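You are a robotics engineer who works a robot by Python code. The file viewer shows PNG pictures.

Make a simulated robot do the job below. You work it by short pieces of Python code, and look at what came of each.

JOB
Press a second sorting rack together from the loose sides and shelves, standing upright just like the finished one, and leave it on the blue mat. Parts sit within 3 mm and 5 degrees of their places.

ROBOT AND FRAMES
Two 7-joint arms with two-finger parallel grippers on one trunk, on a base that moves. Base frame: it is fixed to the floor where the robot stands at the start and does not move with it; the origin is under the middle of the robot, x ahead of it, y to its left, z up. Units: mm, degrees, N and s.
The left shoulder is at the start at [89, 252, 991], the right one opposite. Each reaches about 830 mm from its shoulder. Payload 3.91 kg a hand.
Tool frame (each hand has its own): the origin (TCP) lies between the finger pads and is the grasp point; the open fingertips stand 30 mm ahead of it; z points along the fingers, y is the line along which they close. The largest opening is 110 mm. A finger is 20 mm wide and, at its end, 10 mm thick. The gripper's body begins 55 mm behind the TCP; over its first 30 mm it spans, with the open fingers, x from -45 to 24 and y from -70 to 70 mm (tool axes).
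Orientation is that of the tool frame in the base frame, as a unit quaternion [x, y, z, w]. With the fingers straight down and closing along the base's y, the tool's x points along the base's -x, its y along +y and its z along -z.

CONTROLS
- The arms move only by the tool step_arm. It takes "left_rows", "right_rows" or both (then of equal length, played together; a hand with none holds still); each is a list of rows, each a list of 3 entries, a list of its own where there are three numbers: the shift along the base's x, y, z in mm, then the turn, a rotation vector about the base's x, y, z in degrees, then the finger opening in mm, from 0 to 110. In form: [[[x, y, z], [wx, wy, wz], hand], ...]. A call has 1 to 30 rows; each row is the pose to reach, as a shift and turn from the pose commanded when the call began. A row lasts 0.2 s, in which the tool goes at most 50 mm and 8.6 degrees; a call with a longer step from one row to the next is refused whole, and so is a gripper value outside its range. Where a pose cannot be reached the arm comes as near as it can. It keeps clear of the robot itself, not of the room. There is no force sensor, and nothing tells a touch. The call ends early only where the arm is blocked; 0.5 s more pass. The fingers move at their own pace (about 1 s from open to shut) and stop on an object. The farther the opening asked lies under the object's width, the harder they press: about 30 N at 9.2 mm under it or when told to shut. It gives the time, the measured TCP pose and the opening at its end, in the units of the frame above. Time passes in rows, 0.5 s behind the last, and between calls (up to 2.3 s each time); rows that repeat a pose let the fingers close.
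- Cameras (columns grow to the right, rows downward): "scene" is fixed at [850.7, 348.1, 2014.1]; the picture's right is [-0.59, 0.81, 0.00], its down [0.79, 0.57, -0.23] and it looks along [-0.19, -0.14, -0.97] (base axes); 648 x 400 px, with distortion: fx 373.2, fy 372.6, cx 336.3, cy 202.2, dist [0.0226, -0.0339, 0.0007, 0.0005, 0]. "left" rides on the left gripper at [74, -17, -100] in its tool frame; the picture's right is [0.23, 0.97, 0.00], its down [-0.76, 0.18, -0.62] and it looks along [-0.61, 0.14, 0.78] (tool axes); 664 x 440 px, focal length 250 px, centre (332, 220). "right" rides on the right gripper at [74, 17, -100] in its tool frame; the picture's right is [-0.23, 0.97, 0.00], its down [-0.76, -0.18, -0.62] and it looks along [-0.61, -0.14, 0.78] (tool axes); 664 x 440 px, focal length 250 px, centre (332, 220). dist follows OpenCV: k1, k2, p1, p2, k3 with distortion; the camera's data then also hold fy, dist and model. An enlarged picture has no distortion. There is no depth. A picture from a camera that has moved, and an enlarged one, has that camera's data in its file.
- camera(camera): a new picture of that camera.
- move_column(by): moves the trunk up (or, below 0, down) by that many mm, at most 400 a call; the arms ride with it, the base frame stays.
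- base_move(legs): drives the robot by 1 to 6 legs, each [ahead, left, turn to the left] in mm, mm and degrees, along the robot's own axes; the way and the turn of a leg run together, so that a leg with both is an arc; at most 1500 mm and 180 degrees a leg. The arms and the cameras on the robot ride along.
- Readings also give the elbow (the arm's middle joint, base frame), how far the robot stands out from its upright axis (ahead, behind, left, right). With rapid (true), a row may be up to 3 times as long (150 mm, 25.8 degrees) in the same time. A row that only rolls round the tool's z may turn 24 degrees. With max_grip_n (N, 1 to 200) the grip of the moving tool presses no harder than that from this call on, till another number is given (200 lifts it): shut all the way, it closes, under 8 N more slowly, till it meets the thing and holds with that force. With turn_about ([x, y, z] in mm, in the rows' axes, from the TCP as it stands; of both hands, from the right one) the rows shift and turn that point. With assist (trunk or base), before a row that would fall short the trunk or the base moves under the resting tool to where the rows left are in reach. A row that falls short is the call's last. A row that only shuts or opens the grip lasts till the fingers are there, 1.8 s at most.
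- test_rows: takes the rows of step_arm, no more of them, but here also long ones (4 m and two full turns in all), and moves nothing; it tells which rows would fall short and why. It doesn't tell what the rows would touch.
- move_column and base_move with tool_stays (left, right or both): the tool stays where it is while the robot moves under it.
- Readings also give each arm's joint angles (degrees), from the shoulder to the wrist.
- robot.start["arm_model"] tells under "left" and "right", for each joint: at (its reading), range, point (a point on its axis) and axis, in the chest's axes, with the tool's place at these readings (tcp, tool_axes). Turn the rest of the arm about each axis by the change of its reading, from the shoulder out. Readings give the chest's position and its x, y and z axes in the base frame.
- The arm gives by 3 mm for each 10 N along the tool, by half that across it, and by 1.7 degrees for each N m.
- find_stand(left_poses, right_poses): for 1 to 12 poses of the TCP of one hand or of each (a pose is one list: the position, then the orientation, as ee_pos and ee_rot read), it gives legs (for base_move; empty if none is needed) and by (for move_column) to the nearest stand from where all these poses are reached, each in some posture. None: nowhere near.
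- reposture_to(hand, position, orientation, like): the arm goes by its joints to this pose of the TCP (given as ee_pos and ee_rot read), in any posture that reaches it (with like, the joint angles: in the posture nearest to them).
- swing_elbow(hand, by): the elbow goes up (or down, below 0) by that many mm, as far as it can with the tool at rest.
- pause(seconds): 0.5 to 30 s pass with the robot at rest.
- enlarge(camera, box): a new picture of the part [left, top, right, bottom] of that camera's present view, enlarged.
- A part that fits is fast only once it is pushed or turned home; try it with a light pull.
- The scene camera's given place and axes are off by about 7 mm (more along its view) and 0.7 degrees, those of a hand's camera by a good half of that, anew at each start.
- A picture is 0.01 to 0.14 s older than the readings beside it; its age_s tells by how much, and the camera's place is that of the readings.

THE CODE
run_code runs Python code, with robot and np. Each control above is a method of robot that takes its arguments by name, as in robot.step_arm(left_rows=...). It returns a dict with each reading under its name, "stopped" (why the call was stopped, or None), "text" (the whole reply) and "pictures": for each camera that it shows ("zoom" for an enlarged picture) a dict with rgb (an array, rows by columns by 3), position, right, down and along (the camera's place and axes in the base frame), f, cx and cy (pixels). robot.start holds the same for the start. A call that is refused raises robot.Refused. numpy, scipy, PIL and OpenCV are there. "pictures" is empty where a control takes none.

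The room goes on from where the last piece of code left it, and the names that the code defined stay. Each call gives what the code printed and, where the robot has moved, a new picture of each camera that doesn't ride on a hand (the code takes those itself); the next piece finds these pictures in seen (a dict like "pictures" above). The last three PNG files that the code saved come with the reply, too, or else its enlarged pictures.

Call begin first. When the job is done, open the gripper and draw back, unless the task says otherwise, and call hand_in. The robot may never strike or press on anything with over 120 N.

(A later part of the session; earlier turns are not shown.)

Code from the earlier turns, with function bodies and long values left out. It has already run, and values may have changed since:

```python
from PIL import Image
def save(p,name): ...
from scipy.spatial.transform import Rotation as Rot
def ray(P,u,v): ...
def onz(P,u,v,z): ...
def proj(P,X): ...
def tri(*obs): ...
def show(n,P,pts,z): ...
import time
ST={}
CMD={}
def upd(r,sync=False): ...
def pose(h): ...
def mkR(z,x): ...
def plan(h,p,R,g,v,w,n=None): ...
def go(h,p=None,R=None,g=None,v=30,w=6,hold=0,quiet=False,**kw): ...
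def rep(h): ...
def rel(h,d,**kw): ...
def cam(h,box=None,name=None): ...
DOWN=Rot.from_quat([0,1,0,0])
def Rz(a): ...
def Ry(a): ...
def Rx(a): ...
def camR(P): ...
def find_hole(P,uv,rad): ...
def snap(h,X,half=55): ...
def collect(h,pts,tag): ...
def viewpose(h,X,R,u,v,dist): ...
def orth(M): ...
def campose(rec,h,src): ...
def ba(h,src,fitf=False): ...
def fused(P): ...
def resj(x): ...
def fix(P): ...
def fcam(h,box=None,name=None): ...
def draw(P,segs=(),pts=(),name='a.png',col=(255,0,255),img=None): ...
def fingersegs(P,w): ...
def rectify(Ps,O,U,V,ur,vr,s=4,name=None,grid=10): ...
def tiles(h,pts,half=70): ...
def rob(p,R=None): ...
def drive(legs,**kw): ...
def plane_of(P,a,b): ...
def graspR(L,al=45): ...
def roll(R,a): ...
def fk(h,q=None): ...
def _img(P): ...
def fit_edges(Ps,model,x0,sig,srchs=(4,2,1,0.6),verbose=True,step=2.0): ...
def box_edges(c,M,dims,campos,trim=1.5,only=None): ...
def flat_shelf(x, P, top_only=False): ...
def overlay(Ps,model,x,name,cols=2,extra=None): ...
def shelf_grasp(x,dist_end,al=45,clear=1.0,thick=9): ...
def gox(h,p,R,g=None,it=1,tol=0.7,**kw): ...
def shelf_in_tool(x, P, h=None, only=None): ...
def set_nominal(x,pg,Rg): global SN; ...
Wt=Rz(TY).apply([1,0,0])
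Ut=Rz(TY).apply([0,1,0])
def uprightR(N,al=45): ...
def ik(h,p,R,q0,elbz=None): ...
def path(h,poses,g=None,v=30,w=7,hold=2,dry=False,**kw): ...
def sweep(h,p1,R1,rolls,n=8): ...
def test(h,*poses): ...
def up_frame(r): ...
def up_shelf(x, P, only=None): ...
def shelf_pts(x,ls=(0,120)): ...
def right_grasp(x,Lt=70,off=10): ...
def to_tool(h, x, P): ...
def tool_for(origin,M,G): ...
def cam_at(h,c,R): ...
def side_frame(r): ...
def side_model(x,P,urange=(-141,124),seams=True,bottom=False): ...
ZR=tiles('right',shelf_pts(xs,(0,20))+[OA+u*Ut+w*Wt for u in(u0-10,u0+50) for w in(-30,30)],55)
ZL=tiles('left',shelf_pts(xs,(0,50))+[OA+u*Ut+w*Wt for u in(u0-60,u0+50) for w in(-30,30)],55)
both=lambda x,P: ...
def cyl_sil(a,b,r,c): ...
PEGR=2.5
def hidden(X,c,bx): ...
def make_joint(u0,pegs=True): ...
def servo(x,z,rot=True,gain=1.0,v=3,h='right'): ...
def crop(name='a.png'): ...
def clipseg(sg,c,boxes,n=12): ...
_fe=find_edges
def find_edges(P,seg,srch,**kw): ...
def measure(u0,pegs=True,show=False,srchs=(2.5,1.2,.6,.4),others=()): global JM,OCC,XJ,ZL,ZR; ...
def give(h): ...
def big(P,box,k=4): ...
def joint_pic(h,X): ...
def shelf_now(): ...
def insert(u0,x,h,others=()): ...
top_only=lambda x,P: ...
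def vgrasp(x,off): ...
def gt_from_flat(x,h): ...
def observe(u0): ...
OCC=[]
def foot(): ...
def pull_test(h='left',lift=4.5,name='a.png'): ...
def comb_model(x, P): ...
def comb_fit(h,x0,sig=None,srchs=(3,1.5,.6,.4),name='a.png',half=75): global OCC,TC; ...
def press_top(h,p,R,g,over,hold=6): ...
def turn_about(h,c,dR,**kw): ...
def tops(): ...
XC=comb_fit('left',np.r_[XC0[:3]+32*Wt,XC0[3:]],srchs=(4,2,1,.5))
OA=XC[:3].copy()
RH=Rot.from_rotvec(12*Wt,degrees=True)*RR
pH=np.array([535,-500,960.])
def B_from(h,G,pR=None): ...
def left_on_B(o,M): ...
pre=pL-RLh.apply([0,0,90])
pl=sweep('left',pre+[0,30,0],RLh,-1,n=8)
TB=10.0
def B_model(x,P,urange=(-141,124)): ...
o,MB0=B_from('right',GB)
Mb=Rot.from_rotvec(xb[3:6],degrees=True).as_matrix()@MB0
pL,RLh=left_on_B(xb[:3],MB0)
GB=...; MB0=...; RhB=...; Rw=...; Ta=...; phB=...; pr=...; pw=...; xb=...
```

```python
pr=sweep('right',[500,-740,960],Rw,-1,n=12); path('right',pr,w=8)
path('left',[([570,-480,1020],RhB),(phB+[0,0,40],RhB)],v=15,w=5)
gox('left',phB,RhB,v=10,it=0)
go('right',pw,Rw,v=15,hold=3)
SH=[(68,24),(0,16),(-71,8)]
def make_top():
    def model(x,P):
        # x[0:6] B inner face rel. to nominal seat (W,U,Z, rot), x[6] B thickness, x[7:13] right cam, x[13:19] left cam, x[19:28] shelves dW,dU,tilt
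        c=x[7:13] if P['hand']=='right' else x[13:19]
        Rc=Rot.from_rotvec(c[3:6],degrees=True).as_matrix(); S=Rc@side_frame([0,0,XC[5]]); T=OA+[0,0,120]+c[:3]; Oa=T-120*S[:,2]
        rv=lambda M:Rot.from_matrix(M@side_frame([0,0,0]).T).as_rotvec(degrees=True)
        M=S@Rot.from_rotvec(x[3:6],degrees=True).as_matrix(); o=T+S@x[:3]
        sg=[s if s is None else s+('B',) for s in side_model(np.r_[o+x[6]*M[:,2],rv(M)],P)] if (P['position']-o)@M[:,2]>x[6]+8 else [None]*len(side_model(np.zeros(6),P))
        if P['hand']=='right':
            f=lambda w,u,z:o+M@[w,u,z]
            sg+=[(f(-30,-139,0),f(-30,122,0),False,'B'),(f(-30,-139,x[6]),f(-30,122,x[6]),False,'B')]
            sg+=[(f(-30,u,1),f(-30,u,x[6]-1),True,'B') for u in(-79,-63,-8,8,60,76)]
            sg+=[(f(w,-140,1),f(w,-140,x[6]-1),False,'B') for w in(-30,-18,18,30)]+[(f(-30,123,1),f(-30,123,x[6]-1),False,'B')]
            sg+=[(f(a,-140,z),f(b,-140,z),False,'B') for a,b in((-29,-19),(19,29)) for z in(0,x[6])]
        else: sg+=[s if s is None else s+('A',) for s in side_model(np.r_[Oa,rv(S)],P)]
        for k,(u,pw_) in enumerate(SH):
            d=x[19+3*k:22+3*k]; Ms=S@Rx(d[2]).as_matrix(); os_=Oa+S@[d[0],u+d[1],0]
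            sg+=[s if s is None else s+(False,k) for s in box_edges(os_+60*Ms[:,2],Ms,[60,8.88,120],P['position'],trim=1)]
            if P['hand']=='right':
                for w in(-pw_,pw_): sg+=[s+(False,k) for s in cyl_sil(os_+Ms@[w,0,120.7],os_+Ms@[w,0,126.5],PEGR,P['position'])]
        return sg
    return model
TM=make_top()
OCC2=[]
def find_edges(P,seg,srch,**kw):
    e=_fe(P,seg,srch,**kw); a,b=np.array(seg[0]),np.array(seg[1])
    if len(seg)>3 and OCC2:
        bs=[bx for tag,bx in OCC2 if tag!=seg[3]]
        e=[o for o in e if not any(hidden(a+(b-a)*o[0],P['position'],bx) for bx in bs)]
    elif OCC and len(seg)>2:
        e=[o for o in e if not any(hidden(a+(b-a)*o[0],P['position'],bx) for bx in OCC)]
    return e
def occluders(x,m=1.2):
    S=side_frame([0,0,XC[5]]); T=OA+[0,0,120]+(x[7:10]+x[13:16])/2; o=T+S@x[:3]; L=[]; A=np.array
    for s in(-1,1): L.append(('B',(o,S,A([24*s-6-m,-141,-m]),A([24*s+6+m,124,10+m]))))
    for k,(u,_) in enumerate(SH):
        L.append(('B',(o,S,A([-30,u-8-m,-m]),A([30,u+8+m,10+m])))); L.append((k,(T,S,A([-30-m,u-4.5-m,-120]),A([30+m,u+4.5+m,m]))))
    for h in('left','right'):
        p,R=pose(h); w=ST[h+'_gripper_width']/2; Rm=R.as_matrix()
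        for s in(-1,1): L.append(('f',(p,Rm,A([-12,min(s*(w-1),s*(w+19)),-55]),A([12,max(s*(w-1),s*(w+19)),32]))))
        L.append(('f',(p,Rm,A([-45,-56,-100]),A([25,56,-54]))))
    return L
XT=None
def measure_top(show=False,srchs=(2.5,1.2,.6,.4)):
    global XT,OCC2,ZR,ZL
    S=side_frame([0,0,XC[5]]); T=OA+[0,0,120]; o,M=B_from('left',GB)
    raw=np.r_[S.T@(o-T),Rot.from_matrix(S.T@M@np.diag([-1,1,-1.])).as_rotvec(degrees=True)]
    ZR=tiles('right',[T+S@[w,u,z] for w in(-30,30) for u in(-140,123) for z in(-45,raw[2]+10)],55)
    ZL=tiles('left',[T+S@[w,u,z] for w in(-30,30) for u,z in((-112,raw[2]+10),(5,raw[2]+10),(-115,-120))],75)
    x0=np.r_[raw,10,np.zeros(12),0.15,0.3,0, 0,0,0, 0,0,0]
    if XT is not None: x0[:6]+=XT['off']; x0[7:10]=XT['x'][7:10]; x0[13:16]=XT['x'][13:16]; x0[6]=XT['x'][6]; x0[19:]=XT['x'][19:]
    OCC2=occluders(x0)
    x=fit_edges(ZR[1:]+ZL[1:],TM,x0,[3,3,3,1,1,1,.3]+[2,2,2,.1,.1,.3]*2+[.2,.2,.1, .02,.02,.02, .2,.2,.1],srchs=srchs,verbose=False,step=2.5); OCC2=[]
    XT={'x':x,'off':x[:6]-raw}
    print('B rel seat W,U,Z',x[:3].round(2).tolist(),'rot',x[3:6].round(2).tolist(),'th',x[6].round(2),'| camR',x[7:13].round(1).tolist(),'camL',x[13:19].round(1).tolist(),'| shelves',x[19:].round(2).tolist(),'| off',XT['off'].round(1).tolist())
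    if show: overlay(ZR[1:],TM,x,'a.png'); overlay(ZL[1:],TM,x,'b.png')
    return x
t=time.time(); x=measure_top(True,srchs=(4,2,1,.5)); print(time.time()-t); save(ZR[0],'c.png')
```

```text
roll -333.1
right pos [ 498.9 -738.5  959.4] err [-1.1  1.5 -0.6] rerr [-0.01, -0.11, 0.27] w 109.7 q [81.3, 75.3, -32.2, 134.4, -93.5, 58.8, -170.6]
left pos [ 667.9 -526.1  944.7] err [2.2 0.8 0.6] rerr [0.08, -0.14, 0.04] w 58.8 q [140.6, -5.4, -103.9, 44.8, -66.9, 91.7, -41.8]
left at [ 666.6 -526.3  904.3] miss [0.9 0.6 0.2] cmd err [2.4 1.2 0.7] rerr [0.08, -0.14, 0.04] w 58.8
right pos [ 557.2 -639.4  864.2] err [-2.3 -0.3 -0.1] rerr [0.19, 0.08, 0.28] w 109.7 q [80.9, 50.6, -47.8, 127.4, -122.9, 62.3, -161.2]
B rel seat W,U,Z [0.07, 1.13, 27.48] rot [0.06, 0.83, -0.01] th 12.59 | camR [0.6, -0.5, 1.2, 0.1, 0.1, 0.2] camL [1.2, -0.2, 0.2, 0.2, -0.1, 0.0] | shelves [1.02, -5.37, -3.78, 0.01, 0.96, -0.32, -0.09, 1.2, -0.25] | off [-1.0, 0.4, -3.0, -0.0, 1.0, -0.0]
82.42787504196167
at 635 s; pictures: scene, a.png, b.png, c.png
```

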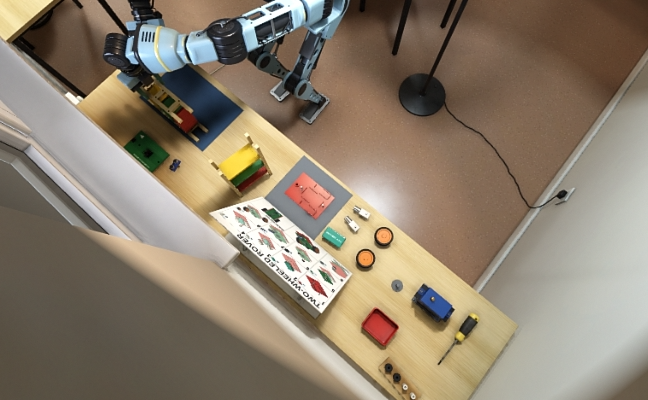

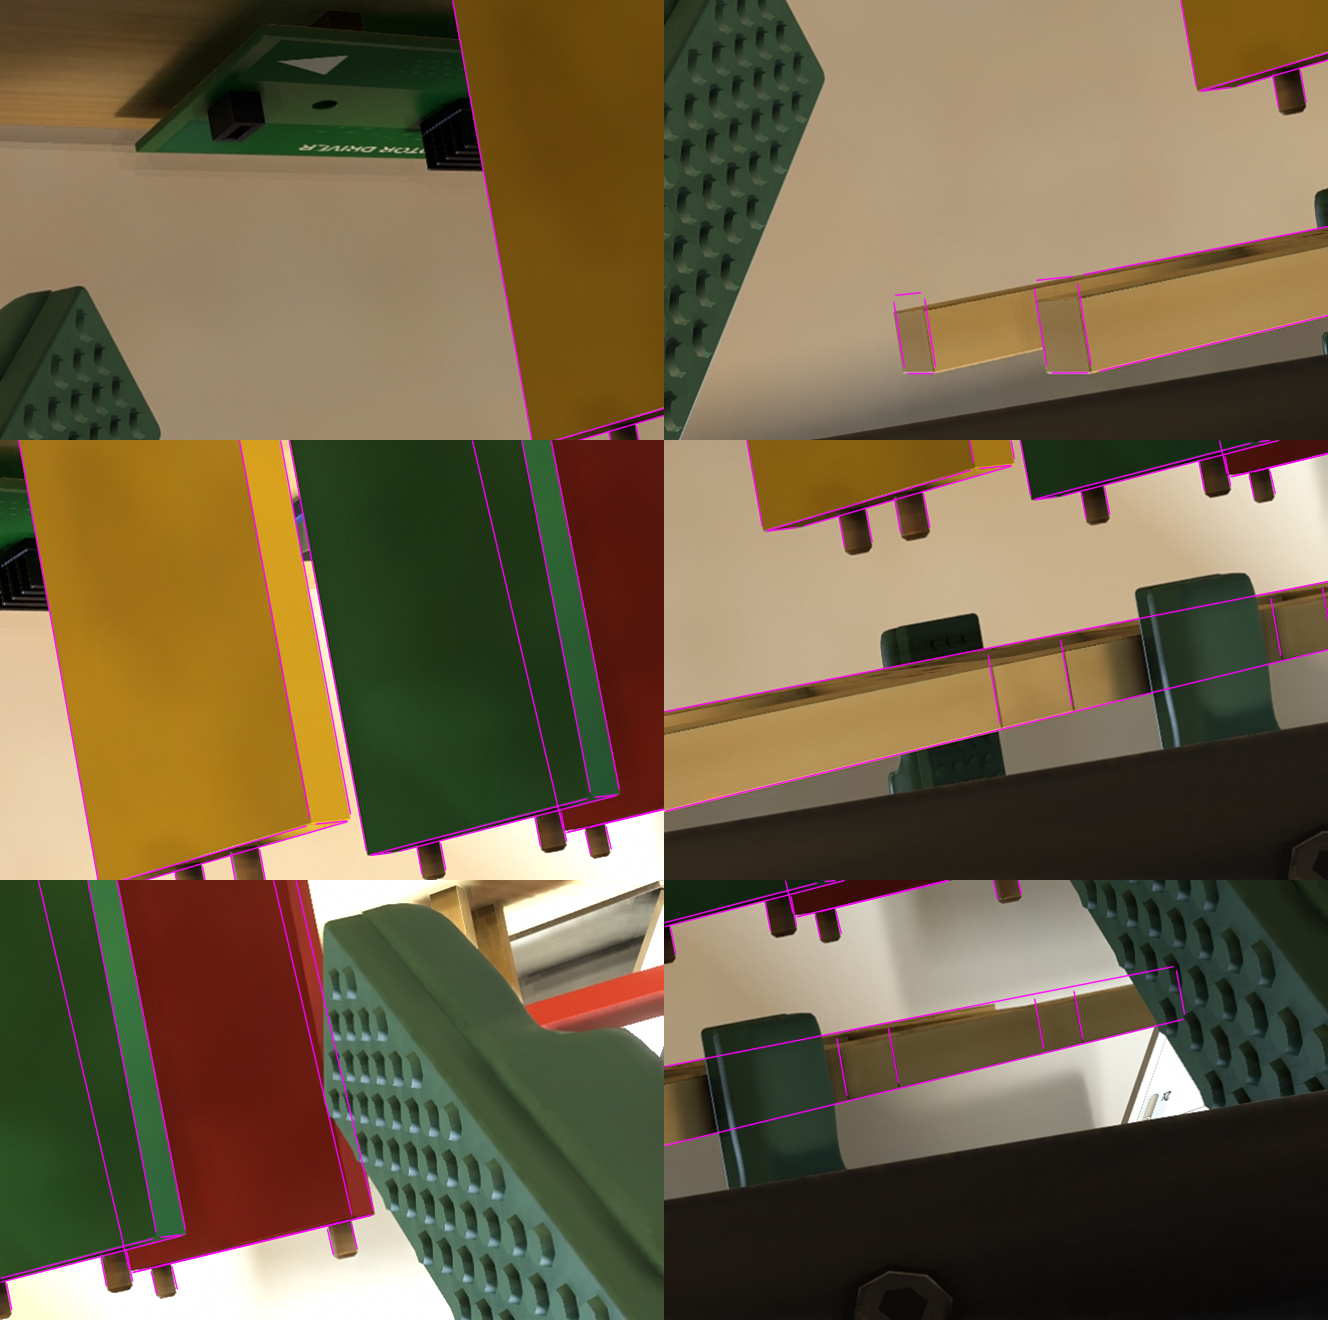

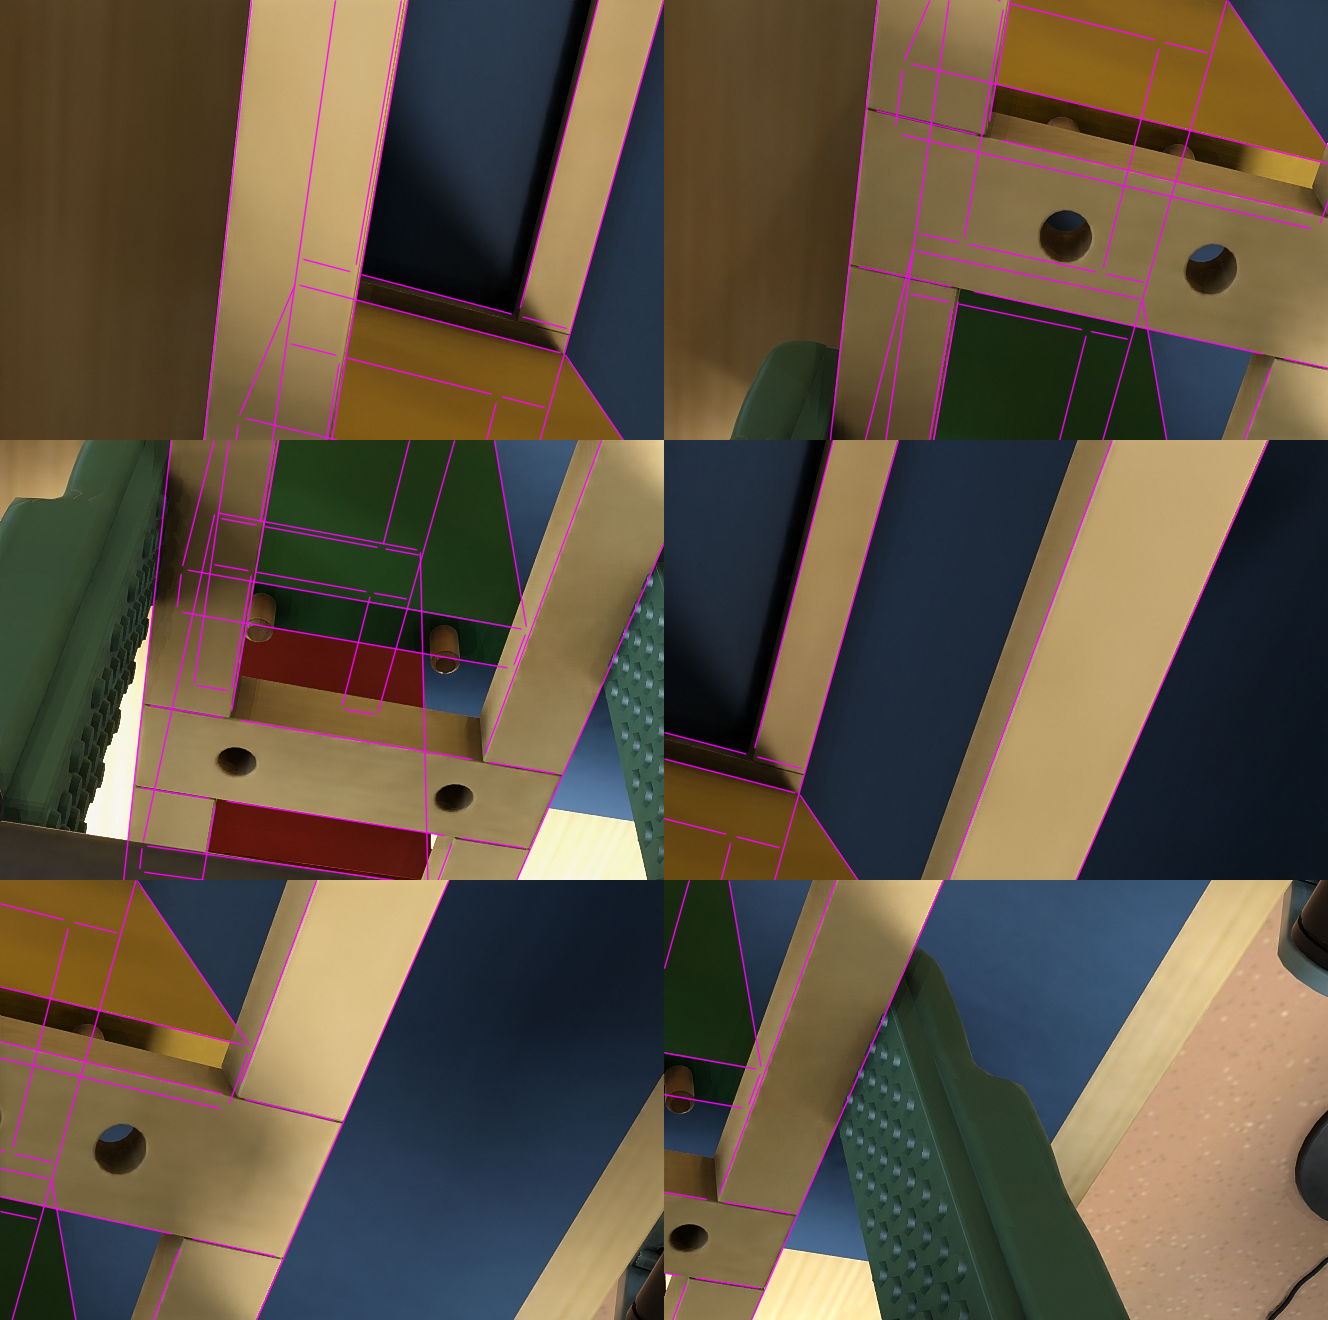

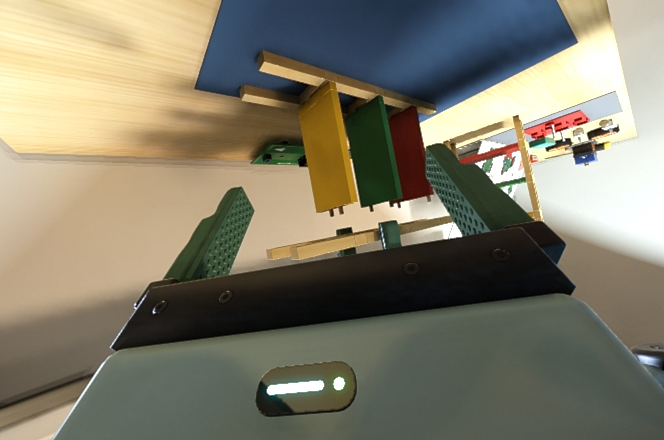

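```python
def fit_edges(Ps,model,x0,sig,srchs=(4,2,1,0.6),verbose=True,step=2.0,prior=None):
    x0=np.array(x0,float); sig=np.array(sig,float); x=x0.copy(); xp=x0 if prior is None else np.array(prior,float)
    for sr in srchs:
        M=[]; mc={}
        for P in Ps:
            key=P['hand']
            if key not in mc: mc[key]=model(x,P)
            for k,sg in enumerate(mc[key]):
                if sg is None: continue
                e=find_edges(P,sg,sr,step=step,line=len(sg)>2 and bool(sg[2]))
                if e: M.append((P,k,np.array([o[0] for o in e]),np.array([o[1] for o in e]),np.array([o[2] for o in e]),np.array([o[3] for o in e])))
        def res(y):
            out=[];cache={}
            for P,k,t,q,nr,sc in M:
                if P['hand'] not in cache: cache[P['hand']]=model(y,P)
                sg=cache[P['hand']][k]
                if sg is None: out.append(np.zeros(len(t))); continue
                X=sg[0]+t[:,None]*(sg[1]-sg[0])
                out.append(((proj(P,X)-q)*nr).sum(1)*sc/max(0.1,sr/4))
            return np.concatenate(out)
        for it in range(2):
            r=res(x); J=np.stack([(res(x+np.eye(len(x))[i]*0.01)-r)/0.01 for i in range(len(x))],1); d=np.zeros(len(x))
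            for k in range(15):
                w=0.3/(1+(r+J@d)**2); H=J.T@(J*w[:,None])+np.diag(1/sig**2)
                d=np.linalg.solve(H,-J.T@(w*r)-(x-xp)/sig**2)
            x=x+d
    r=res(x)*max(0.1,sr/4); global LASTSD; LASTSD=np.sqrt(np.diag(np.linalg.inv(H)))
    if verbose: print('fit',x.round(2).tolist(),'sd',LASTSD.round(2).tolist(),'n',len(r),'inl',(np.abs(r)<0.25).mean().round(2))
    return x
_TM=TM
def TM(x,P):
    sg=_TM(x,P)
    if P['hand']=='right':
        n=len(side_model(np.zeros(6),P)); sg=[None]*n+sg[n:]; sg[n]=None
    return sg
def measure_top(show=False,srchs=(2.5,1.2,.6,.4)):
    global XT,OCC2,ZR,ZL
    S=side_frame([0,0,XC[5]]); T=OA+[0,0,120]; o,M=B_from('left',GB)
    raw=np.r_[S.T@(o-T),Rot.from_matrix(S.T@M@np.diag([-1,1,-1.])).as_rotvec(degrees=True)]
    ZR=tiles('right',[T+S@[w,u,z] for w in(-30,30) for u in(-140,123) for z in(-45,raw[2]+10)],55)
    ZL=tiles('left',[T+S@[w,u,z] for w in(-30,30) for u,z in((-112,raw[2]+10),(5,raw[2]+10),(-115,-120))],75)
    xp=np.r_[raw,10,np.zeros(21)]; x0=xp.copy()
    if XT is not None: x0[:6]+=XT['off']; x0[6:]=XT['x'][6:]
    OCC2=occluders(x0)
    x=fit_edges(ZR[1:]+ZL[1:],TM,x0,[3,3,3,1,1,1,.1]+[2,2,2,.15,.15,.3]*2+[.25,.25,.05, .02,.02,.01, .25,.25,.05],srchs=srchs,verbose=False,step=2.5,prior=xp); OCC2=[]
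    XT={'x':x,'off':x[:6]-raw}
    print('B rel seat W,U,Z',x[:3].round(2).tolist(),'rot',x[3:6].round(2).tolist(),'th',x[6].round(2),'| camR',x[7:13].round(1).tolist(),'camL',x[13:19].round(1).tolist(),'| shelves',x[19:].round(2).tolist(),'| off',XT['off'].round(1).tolist())
    if show: overlay(ZR[1:],TM,x,'a.png'); overlay(ZL[1:],TM,x,'b.png')
    return x
XT=None
rel('left',[0,0,-15],v=5,hold=3)
t=time.time(); x=measure_top(True); print(time.time()-t,LASTSD[:6].round(2).tolist())
```

```text
left pos [ 667.2 -526.3  887.9] err [ 3.   1.2 -0.7] rerr [0.08, -0.14, 0.04] w 58.8 q [136.1, -4.1, -105.5, 49.1, -69.5, 86.3, -39.4]
B rel seat W,U,Z [0.07, -0.59, 14.51] rot [0.11, 0.93, -0.02] th 9.97 | camR [0.7, 1.0, 1.3, 0.1, -0.1, 0.2] camL [1.2, 1.5, -0.5, -0.0, -0.1, 0.1] | shelves [0.24, -0.01, -0.02, 0.0, 0.0, -0.0, -0.09, -0.05, -0.08] | off [-1.4, -1.3, 0.6, 0.0, 1.1, -0.1]
27.889734029769897 [0.06, 0.07, 0.08, 0.02, 0.1, 0.03]
at 637 s; pictures: scene, a.png, b.png
```

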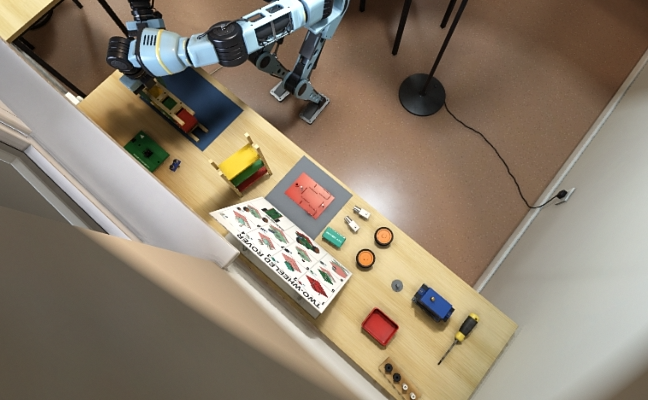

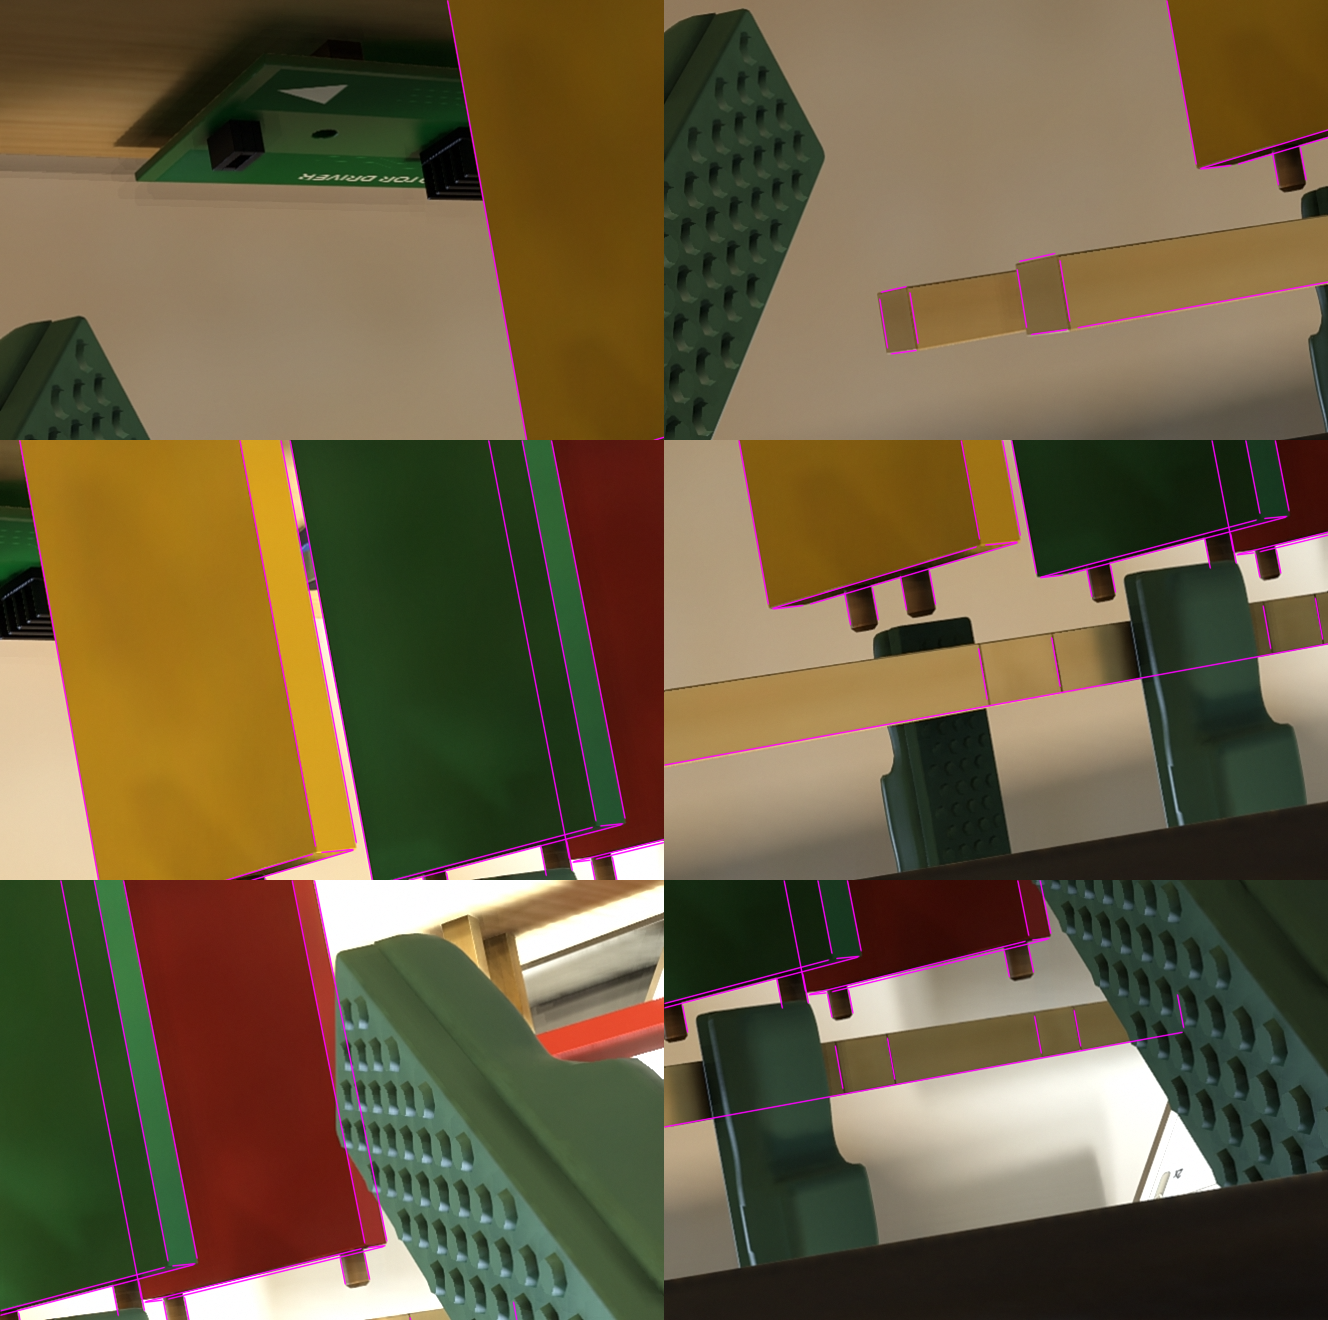

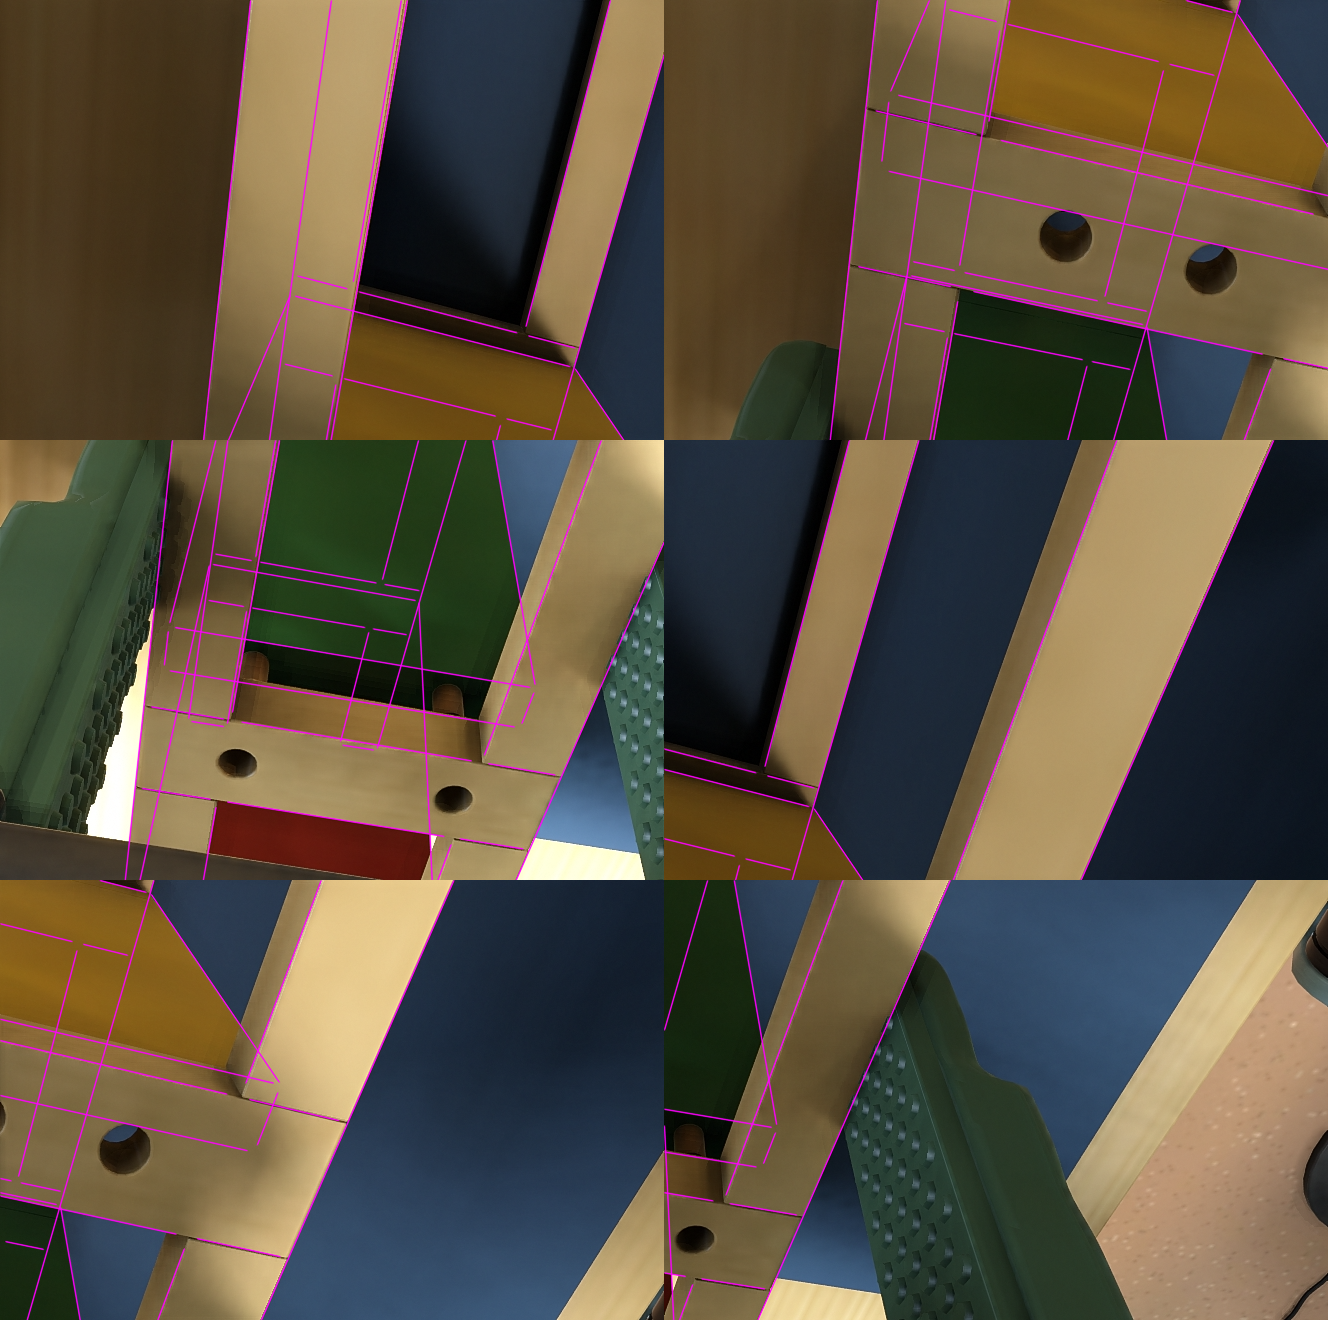

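```python
GT=GB
servo(x,10.8,h='left',v=2); x=measure_top(srchs=(2,1,.5))
for i in range(4):
    if np.abs(x[:2]-[0.05,0]).max()<0.4 and abs(x[5])<0.2: break
    servo(x,10.3,rot=abs(x[5])>=0.2,gain=0.6,h='left'); x=measure_top(srchs=(2,1,.5))
def gap_pic(name='a.png'):
    T=OA+[0,0,124]; a=fix(snap('right',T-60*Ut,55)); b=fix(snap('right',T+45*Ut,55))
    Image.fromarray(np.hstack([b['rgb'][::-1,::-1],a['rgb'][::-1,::-1]])).save(name)
gap_pic()
```

```text
left pos [ 665.3 -525.7  886.1] err [1.5 1.1 1.1] rerr [-0.01, -0.1, 0.03] w 58.8 q [136.2, -3.0, -105.7, 51.7, -70.1, 84.8, -38.1]
B rel seat W,U,Z [-0.74, 0.04, 11.6] rot [0.03, 0.06, -0.07] th 9.91 | camR [0.8, 1.1, 0.9, -0.1, -0.0, 0.2] camL [0.8, 1.3, 0.2, -0.1, -0.1, 0.1] | shelves [0.19, -0.12, -0.0, 0.0, 0.0, -0.0, -0.12, -0.02, -0.04] | off [-0.6, -1.1, -0.4, 0.2, 1.1, -0.1]
left pos [ 665.2 -525.7  883.4] err [ 1.   1.2 -0.3] rerr [-0.01, -0.1, 0.03] w 58.8 q [136.1, -3.0, -105.8, 51.6, -70.2, 84.7, -38.1]
B rel seat W,U,Z [-0.62, -0.01, 10.02] rot [-0.02, 0.23, -0.03] th 10.03 | camR [0.7, 1.1, 1.0, -0.1, 0.0, 0.2] camL [0.6, 1.5, -0.7, -0.0, -0.1, 0.0] | shelves [0.2, -0.11, -0.0, 0.0, 0.0, -0.0, -0.14, -0.04, -0.05] | off [-0.4, -1.1, 0.8, 0.1, 1.3, -0.1]
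left pos [ 666.2 -524.2  884.4] err [1.6 2.7 0.4] rerr [-0.01, -0.1, 0.03] w 58.8 q [136.0, -3.1, -105.8, 51.4, -70.2, 84.7, -38.3]
B rel seat W,U,Z [0.16, 0.62, 9.82] rot [-0.02, 0.27, -0.03] th 10.04 | camR [0.7, 1.1, 1.1, -0.1, -0.0, 0.2] camL [0.7, 1.9, 0.1, -0.1, -0.1, 0.1] | shelves [0.2, -0.11, -0.01, 0.0, 0.0, -0.0, -0.15, -0.01, -0.04] | off [-0.5, -2.1, -0.4, 0.1, 1.3, -0.1]
left pos [ 667.8 -526.2  886.2] err [3.3 1.1 1.7] rerr [-0.01, -0.1, 0.03] w 58.8 q [136.0, -3.3, -105.7, 50.9, -70.2, 84.9, -38.5]
B rel seat W,U,Z [0.81, -0.1, 10.67] rot [0.0, 0.19, -0.02] th 9.99 | camR [0.7, 1.1, 1.0, -0.1, 0.0, 0.2] camL [1.6, 1.0, 0.7, -0.0, -0.0, 0.0] | shelves [0.2, -0.11, -0.01, 0.0, 0.0, -0.0, -0.14, -0.04, -0.05] | off [-1.6, -0.9, -1.4, 0.1, 1.2, -0.1]
left pos [ 665.3 -526.1  883.4] err [ 1.3  1.1 -0.7] rerr [-0.01, -0.1, 0.03] w 58.8 q [136.0, -3.1, -105.8, 51.6, -70.3, 84.6, -38.1]
B rel seat W,U,Z [-0.67, -0.22, 9.52] rot [-0.03, 0.29, -0.05] th 10.04 | camR [0.7, 1.1, 1.0, -0.1, 0.0, 0.2] camL [0.5, 1.0, -0.1, -0.1, -0.1, 0.1] | shelves [0.2, -0.11, -0.0, 0.0, 0.0, -0.0, -0.13, -0.03, -0.04] | off [-0.6, -1.0, 0.3, 0.1, 1.3, -0.1]
at 640 s; pictures: scene, a.png
```

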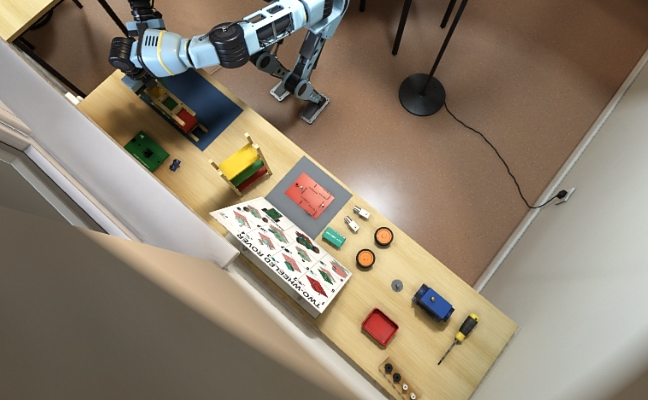

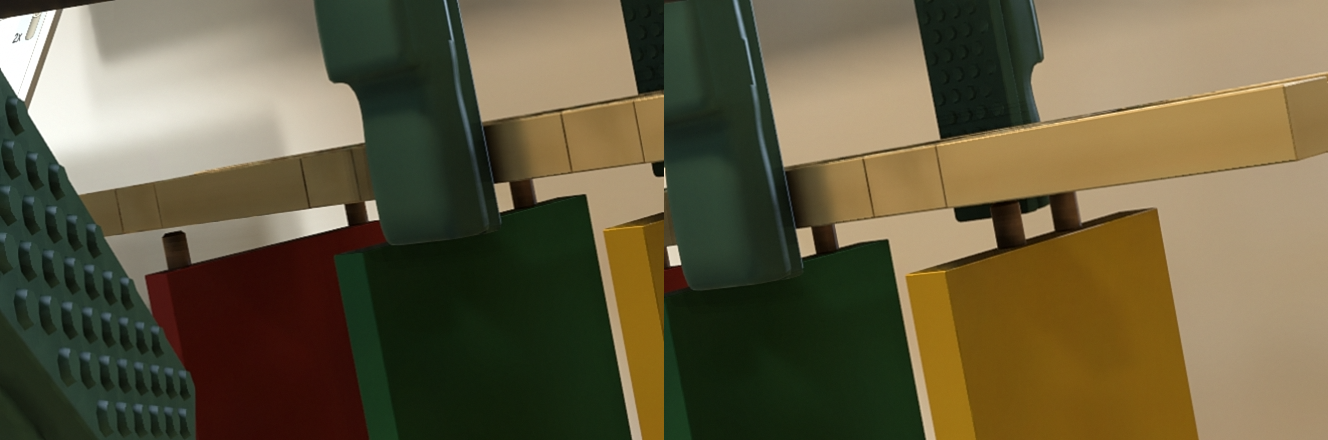

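```python
zc=CMD['left'][0][2]-10.1
for i in range(5):
    servo(x,x[2]-1.5,rot=False,gain=0.35 if x[2]>6.5 else 0,v=1,h='left'); x=measure_top(srchs=(2,1,.5))
    over=zc-CMD['left'][0][2]+x[2]; print('   over',round(over,1))
    if over>2.5 or x[2]<0.7: break
gap_pic()
```

```text
left pos [ 665.5 -526.7  881.8] err [ 1.2  0.4 -0.8] rerr [0.14, -0.27, 0.03] w 58.8 q [135.9, -3.3, -105.8, 51.4, -70.3, 84.6, -38.1]
B rel seat W,U,Z [0.01, -0.29, 8.67] rot [0.03, 0.43, 0.01] th 10.06 | camR [0.2, 0.7, 1.1, -0.1, -0.1, 0.1] camL [0.3, 0.7, -0.8, 0.0, -0.3, 0.0] | shelves [0.19, -0.08, -0.0, 0.0, 0.0, -0.0, -0.14, -0.04, -0.03] | off [-0.2, -0.5, 0.9, -0.0, 1.6, -0.0]
   over 0.1
left pos [ 665.3 -527.2  882.2] err [ 1.  -0.2  1.1] rerr [0.14, -0.27, 0.03] w 58.8 q [135.8, -3.5, -105.9, 51.0, -70.4, 84.7, -38.3]
B rel seat W,U,Z [-0.22, -0.34, 8.15] rot [0.12, 0.34, 0.08] th 10.06 | camR [0.7, 0.4, 0.9, -0.1, 0.0, 0.1] camL [0.5, 0.2, -0.1, -0.0, -0.1, 0.0] | shelves [0.19, -0.1, -0.0, 0.0, 0.0, -0.0, -0.12, -0.08, -0.02] | off [-0.3, -0.0, -0.0, 0.1, 1.5, 0.0]
   over 1.1
left pos [ 665.  -526.9  881.6] err [ 0.7 -0.   2. ] rerr [0.22, -0.35, -0.05] w 58.8 q [135.8, -3.3, -105.9, 51.5, -70.5, 84.5, -38.0]
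B rel seat W,U,Z [-0.43, -0.35, 7.85] rot [0.18, 0.35, 0.04] th 10.06 | camR [0.4, 0.4, 1.0, -0.1, -0.1, 0.1] camL [0.5, 0.6, -0.5, -0.0, -0.2, -0.1] | shelves [0.16, -0.06, -0.01, 0.0, 0.0, -0.0, -0.17, -0.08, -0.03] | off [-0.2, -0.4, 0.2, 0.0, 1.6, 0.1]
   over 2.3
left pos [ 665.5 -527.   881.3] err [ 1.  -0.2  3.2] rerr [0.14, -0.27, -0.05] w 58.8 q [135.7, -3.5, -105.9, 51.0, -70.5, 84.7, -38.2]
B rel seat W,U,Z [-0.35, -0.34, 7.7] rot [0.21, 0.3, 0.09] th 10.06 | camR [0.7, 0.3, 0.8, -0.1, 0.1, 0.1] camL [0.6, 0.5, -0.6, -0.1, -0.1, -0.1] | shelves [0.18, -0.08, -0.01, 0.0, 0.0, -0.0, -0.14, -0.08, -0.02] | off [-0.6, -0.3, 0.4, 0.2, 1.5, 0.1]
   over 3.6
at 645 s; pictures: scene, a.png
```

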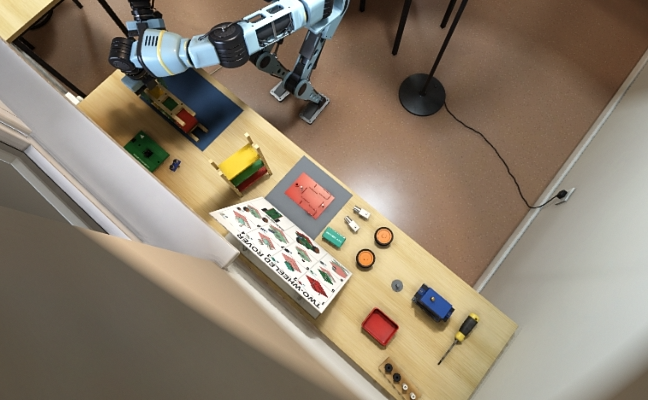

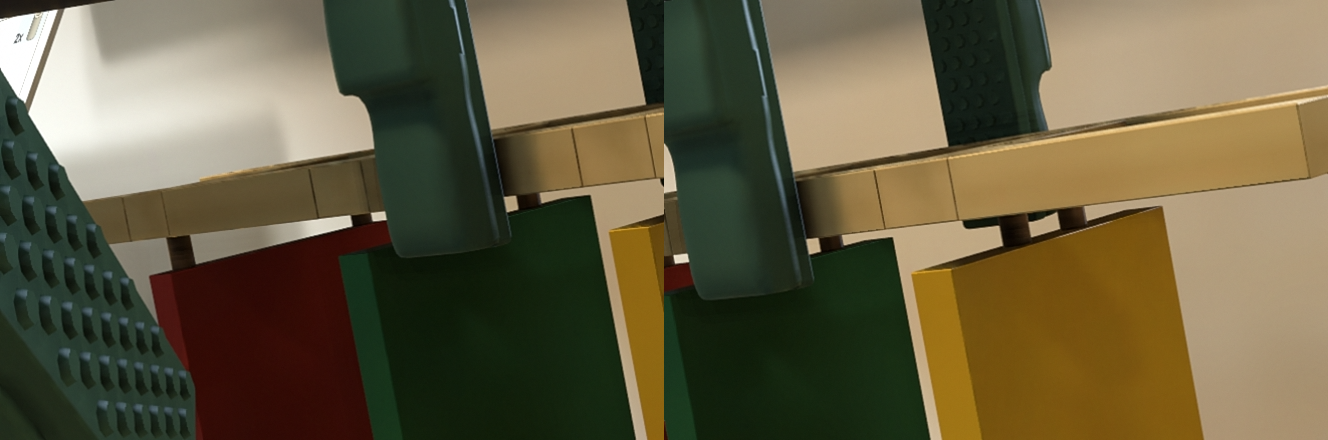

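```python
rel('left',[0,0,3.5],v=1.5,hold=1,quiet=True)
rel('left',0.5*Wt+0.35*Ut,hold=2,quiet=True); x=measure_top(srchs=(2,1,.5))
for i in range(4):
    if np.abs(x[:2]-[0.05,-0.03]).max()<0.27 or x[2]<7.2: break
    servo(x-np.r_[0.05,-0.03,np.zeros(len(x)-2)],x[2],rot=False,gain=0.5,h='left'); x=measure_top(srchs=(2,1,.5))
print('over',zc-CMD['left'][0][2]+x[2])
rel('left',[0,0,-2],v=1,hold=2); x=measure_top(srchs=(2.5,1,.5)); print('over',zc-CMD['left'][0][2]+x[2])
gap_pic()
```

```text
B rel seat W,U,Z [-0.27, -0.21, 7.6] rot [0.19, 0.22, 0.04] th 10.06 | camR [1.2, 0.9, 1.5, -0.3, 0.2, 0.2] camL [1.4, 1.7, -0.6, -0.3, 0.1, 0.1] | shelves [0.18, -0.11, -0.0, 0.0, 0.0, -0.0, -0.19, -0.09, -0.05] | off [-1.3, -1.6, 0.4, 0.4, 1.2, -0.0]
left pos [ 666.5 -525.6  881.2] err [ 1.3  0.8 -0.4] rerr [0.07, -0.02, 0.03] w 58.8 q [135.7, -3.3, -105.8, 51.1, -70.4, 84.7, -38.3]
B rel seat W,U,Z [-0.28, -0.22, 7.61] rot [0.18, 0.26, 0.04] th 10.06 | camR [1.2, 0.9, 1.3, -0.2, 0.2, 0.2] camL [1.4, 1.7, -0.7, -0.1, 0.1, 0.0] | shelves [0.19, -0.1, -0.0, 0.0, 0.0, -0.0, -0.18, -0.1, -0.05] | off [-1.3, -1.6, 0.5, 0.2, 1.2, 0.0]
left pos [ 666.4 -525.6  881.2] err [ 1.   0.7 -0.4] rerr [0.07, -0.02, 0.03] w 58.8 q [135.7, -3.3, -105.8, 51.2, -70.4, 84.7, -38.3]
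B rel seat W,U,Z [-0.27, -0.24, 7.62] rot [0.19, 0.24, 0.04] th 10.07 | camR [1.2, 0.9, 1.3, -0.2, 0.2, 0.2] camL [1.3, 1.8, -0.7, -0.1, 0.1, 0.0] | shelves [0.18, -0.11, -0.0, 0.0, -0.0, 0.0, -0.18, -0.17, -0.06] | off [-1.2, -1.6, 0.5, 0.2, 1.2, -0.0]
left pos [ 666.5 -525.5  881.2] err [ 1.   0.7 -0.4] rerr [-0.09, -0.01, 0.03] w 58.8 q [135.7, -3.3, -105.8, 51.2, -70.4, 84.7, -38.3]
B rel seat W,U,Z [-0.27, -0.23, 7.61] rot [0.18, 0.23, 0.04] th 10.07 | camR [1.2, 0.9, 1.3, -0.2, 0.2, 0.2] camL [1.4, 1.8, -0.8, -0.2, 0.1, 0.0] | shelves [0.19, -0.12, -0.0, 0.0, -0.0, 0.0, -0.18, -0.17, -0.06] | off [-1.3, -1.6, 0.6, 0.4, 1.2, -0.0]
left pos [ 666.5 -525.5  881.2] err [ 0.8  0.6 -0.4] rerr [-0.09, -0.01, 0.03] w 58.8 q [135.7, -3.3, -105.8, 51.2, -70.4, 84.7, -38.3]
B rel seat W,U,Z [-0.28, -0.22, 7.62] rot [0.18, 0.23, 0.04] th 10.07 | camR [1.2, 1.0, 1.3, -0.2, 0.2, 0.2] camL [1.4, 1.8, -0.8, -0.2, 0.1, 0.0] | shelves [0.18, -0.11, -0.0, 0.0, -0.0, 0.0, -0.18, -0.18, -0.06] | off [-1.3, -1.6, 0.6, 0.4, 1.2, -0.0]
over 0.018731844592975833
left pos [ 666.2 -525.6  880.9] err [0.5 0.5 1.3] rerr [0.23, -0.19, 0.03] w 58.8 q [135.7, -3.4, -105.8, 51.1, -70.5, 84.7, -38.2]
B rel seat W,U,Z [-0.29, -0.24, 7.71] rot [0.23, 0.32, 0.05] th 10.07 | camR [1.0, 0.8, 0.9, -0.1, 0.0, 0.1] camL [1.3, 1.5, -0.8, -0.0, -0.0, 0.0] | shelves [0.21, -0.1, -0.0, 0.0, 0.0, -0.0, -0.2, 0.02, -0.01] | off [-1.1, -1.6, 0.8, 0.1, 1.4, 0.0]
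over 2.108550649990505
at 650 s; pictures: scene, a.png
```

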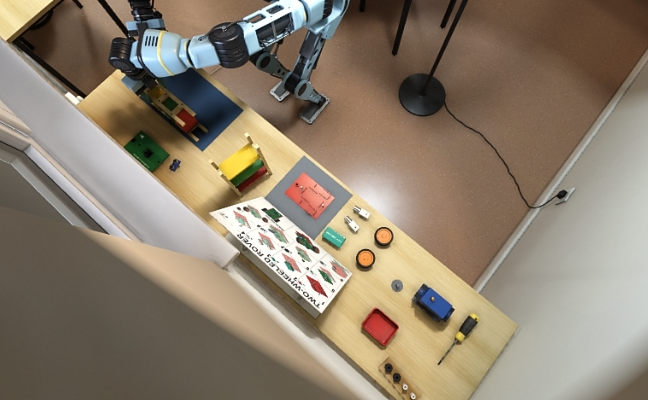

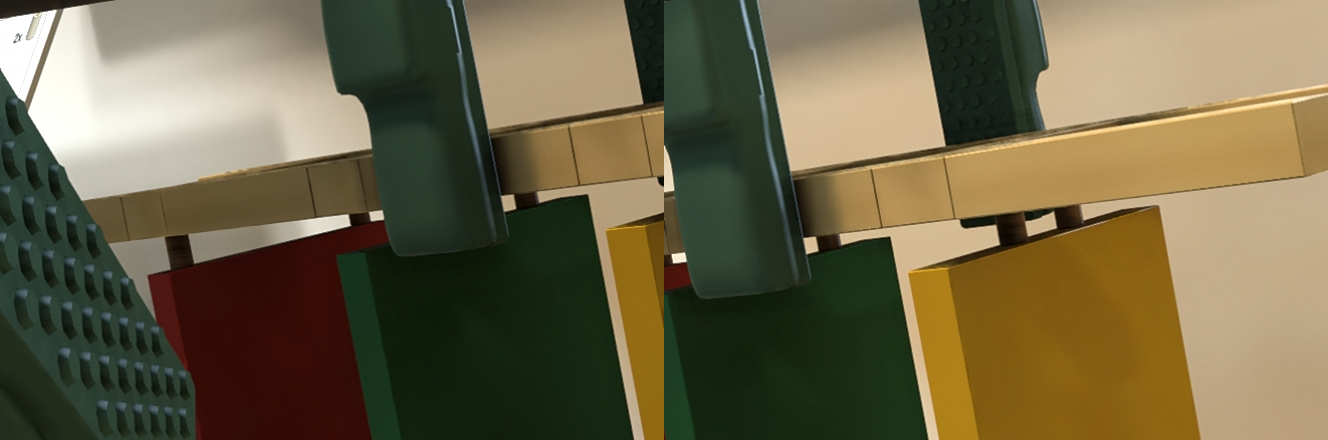

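```python
def misfit(x):
    out=[]
    for k,(u,pw_) in enumerate(SH):
        d=x[19+3*k:22+3*k]; a=np.radians(x[5])
        out.append([x[0]-a*u-d[0], x[1]-(d[1]-np.radians(d[2])*124), x[2]+np.radians(x[3])*u])
    return np.array(out)
print(misfit(x).round(2).tolist())
rel('left',[0,0,4.0],v=1.5,hold=1,quiet=True)
p,R=CMD['left']; o=p+R.apply(GB[0]); dR=Rz(-0.18)*Rot.from_rotvec(-0.3*Ut-0.1*Wt,degrees=True)
go('left',o+dR.apply(p-o),dR*R,hold=2,quiet=True); x=measure_top(srchs=(2.5,1,.5))
for i in range(6):
    m=misfit(x); print('   ',m.round(2).tolist())
    if np.hypot(m[:,0],m[:,1]).max()<0.33: break
    e=m.mean(0); rel('left',-0.5*(e[0]*Wt+e[1]*Ut)+[0,0,0.5*(8.9-e[2])],hold=2,quiet=True); x=measure_top(srchs=(1.5,.6))
```

```text
[[-0.56, -0.15, 7.98], [-0.3, -0.25, 7.71], [-0.03, -0.28, 7.43]]
B rel seat W,U,Z [-0.19, -0.16, 7.68] rot [0.18, 0.11, 0.01] th 10.07 | camR [1.7, 1.5, 1.5, -0.3, 0.3, 0.2] camL [1.5, 2.3, 0.3, -0.1, 0.0, -0.1] | shelves [0.24, -0.17, -0.0, 0.0, -0.0, 0.0, -0.1, -0.17, -0.05] | off [-1.5, -2.1, -0.1, 0.3, 1.1, 0.0]
    [[-0.45, 0.01, 7.9], [-0.19, -0.15, 7.68], [-0.07, -0.1, 7.45]]
B rel seat W,U,Z [0.92, -0.85, 8.06] rot [0.51, 0.09, -0.23] th 10.0 | camR [0.9, 1.0, 2.1, -0.5, 0.4, 0.4] camL [1.0, 2.2, 0.7, -0.1, -0.0, 0.1] | shelves [0.12, -0.15, -0.01, -0.0, 0.01, -0.0, 0.08, -0.2, 0.15] | off [-0.6, -1.9, -0.7, 0.6, 1.0, -0.3]
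    [[1.07, -0.71, 8.67], [0.92, -0.86, 8.06], [0.55, -0.33, 7.43]]
B rel seat W,U,Z [0.34, 0.14, 9.49] rot [0.07, 0.07, -0.11] th 10.05 | camR [0.9, 0.9, 1.6, -0.1, 0.1, 0.3] camL [1.7, 2.0, -0.1, 0.1, 0.0, 0.1] | shelves [0.01, 0.01, -0.02, 0.0, 0.01, -0.0, -0.2, 0.33, 0.07] | off [-1.4, -2.2, -0.1, 0.1, 1.0, -0.2]
    [[0.46, 0.09, 9.57], [0.34, 0.13, 9.49], [0.4, -0.04, 9.4]]
B rel seat W,U,Z [0.3, 0.12, 9.46] rot [0.05, 0.1, -0.11] th 10.05 | camR [1.0, 1.0, 1.5, -0.1, 0.1, 0.3] camL [1.7, 2.0, -0.1, 0.1, 0.0, 0.1] | shelves [0.02, 0.02, -0.02, 0.0, 0.01, -0.0, -0.24, 0.28, 0.06] | off [-1.4, -2.2, -0.1, 0.1, 1.0, -0.2]
    [[0.41, 0.06, 9.52], [0.3, 0.11, 9.46], [0.4, -0.03, 9.39]]
B rel seat W,U,Z [0.29, 0.09, 9.43] rot [0.07, 0.07, -0.11] th 10.05 | camR [1.0, 1.0, 1.6, -0.1, 0.1, 0.3] camL [1.7, 2.0, -0.1, 0.1, 0.0, 0.1] | shelves [0.01, 0.01, -0.01, 0.0, 0.0, -0.0, -0.25, 0.27, 0.06] | off [-1.4, -2.1, -0.2, 0.1, 1.0, -0.2]
    [[0.41, 0.04, 9.51], [0.29, 0.08, 9.43], [0.39, -0.05, 9.35]]
B rel seat W,U,Z [0.3, 0.1, 9.48] rot [0.04, 0.09, -0.11] th 10.05 | camR [1.0, 1.0, 1.5, -0.1, 0.1, 0.3] camL [1.7, 2.1, -0.1, 0.1, 0.0, 0.1] | shelves [0.02, 0.02, -0.02, 0.0, 0.0, -0.0, -0.24, 0.26, 0.06] | off [-1.4, -2.2, -0.1, 0.1, 1.0, -0.2]
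    [[0.41, 0.04, 9.53], [0.3, 0.09, 9.48], [0.41, -0.04, 9.42]]
B rel seat W,U,Z [0.07, -0.16, 8.08] rot [0.38, 0.22, -0.02] th 10.03 | camR [1.2, 1.9, 2.0, -0.4, 0.2, 0.2] camL [1.5, 1.9, 0.7, -0.1, -0.0, 0.0] | shelves [-0.22, 0.06, -0.01, 0.0, -0.0, 0.0, 0.01, 0.11, 0.02] | off [-1.5, -1.6, -0.8, 0.4, 1.2, -0.1]
at 656 s; pictures: scene, 1796_zoom.png, 1797_zoom.png, 1798_zoom.png
```

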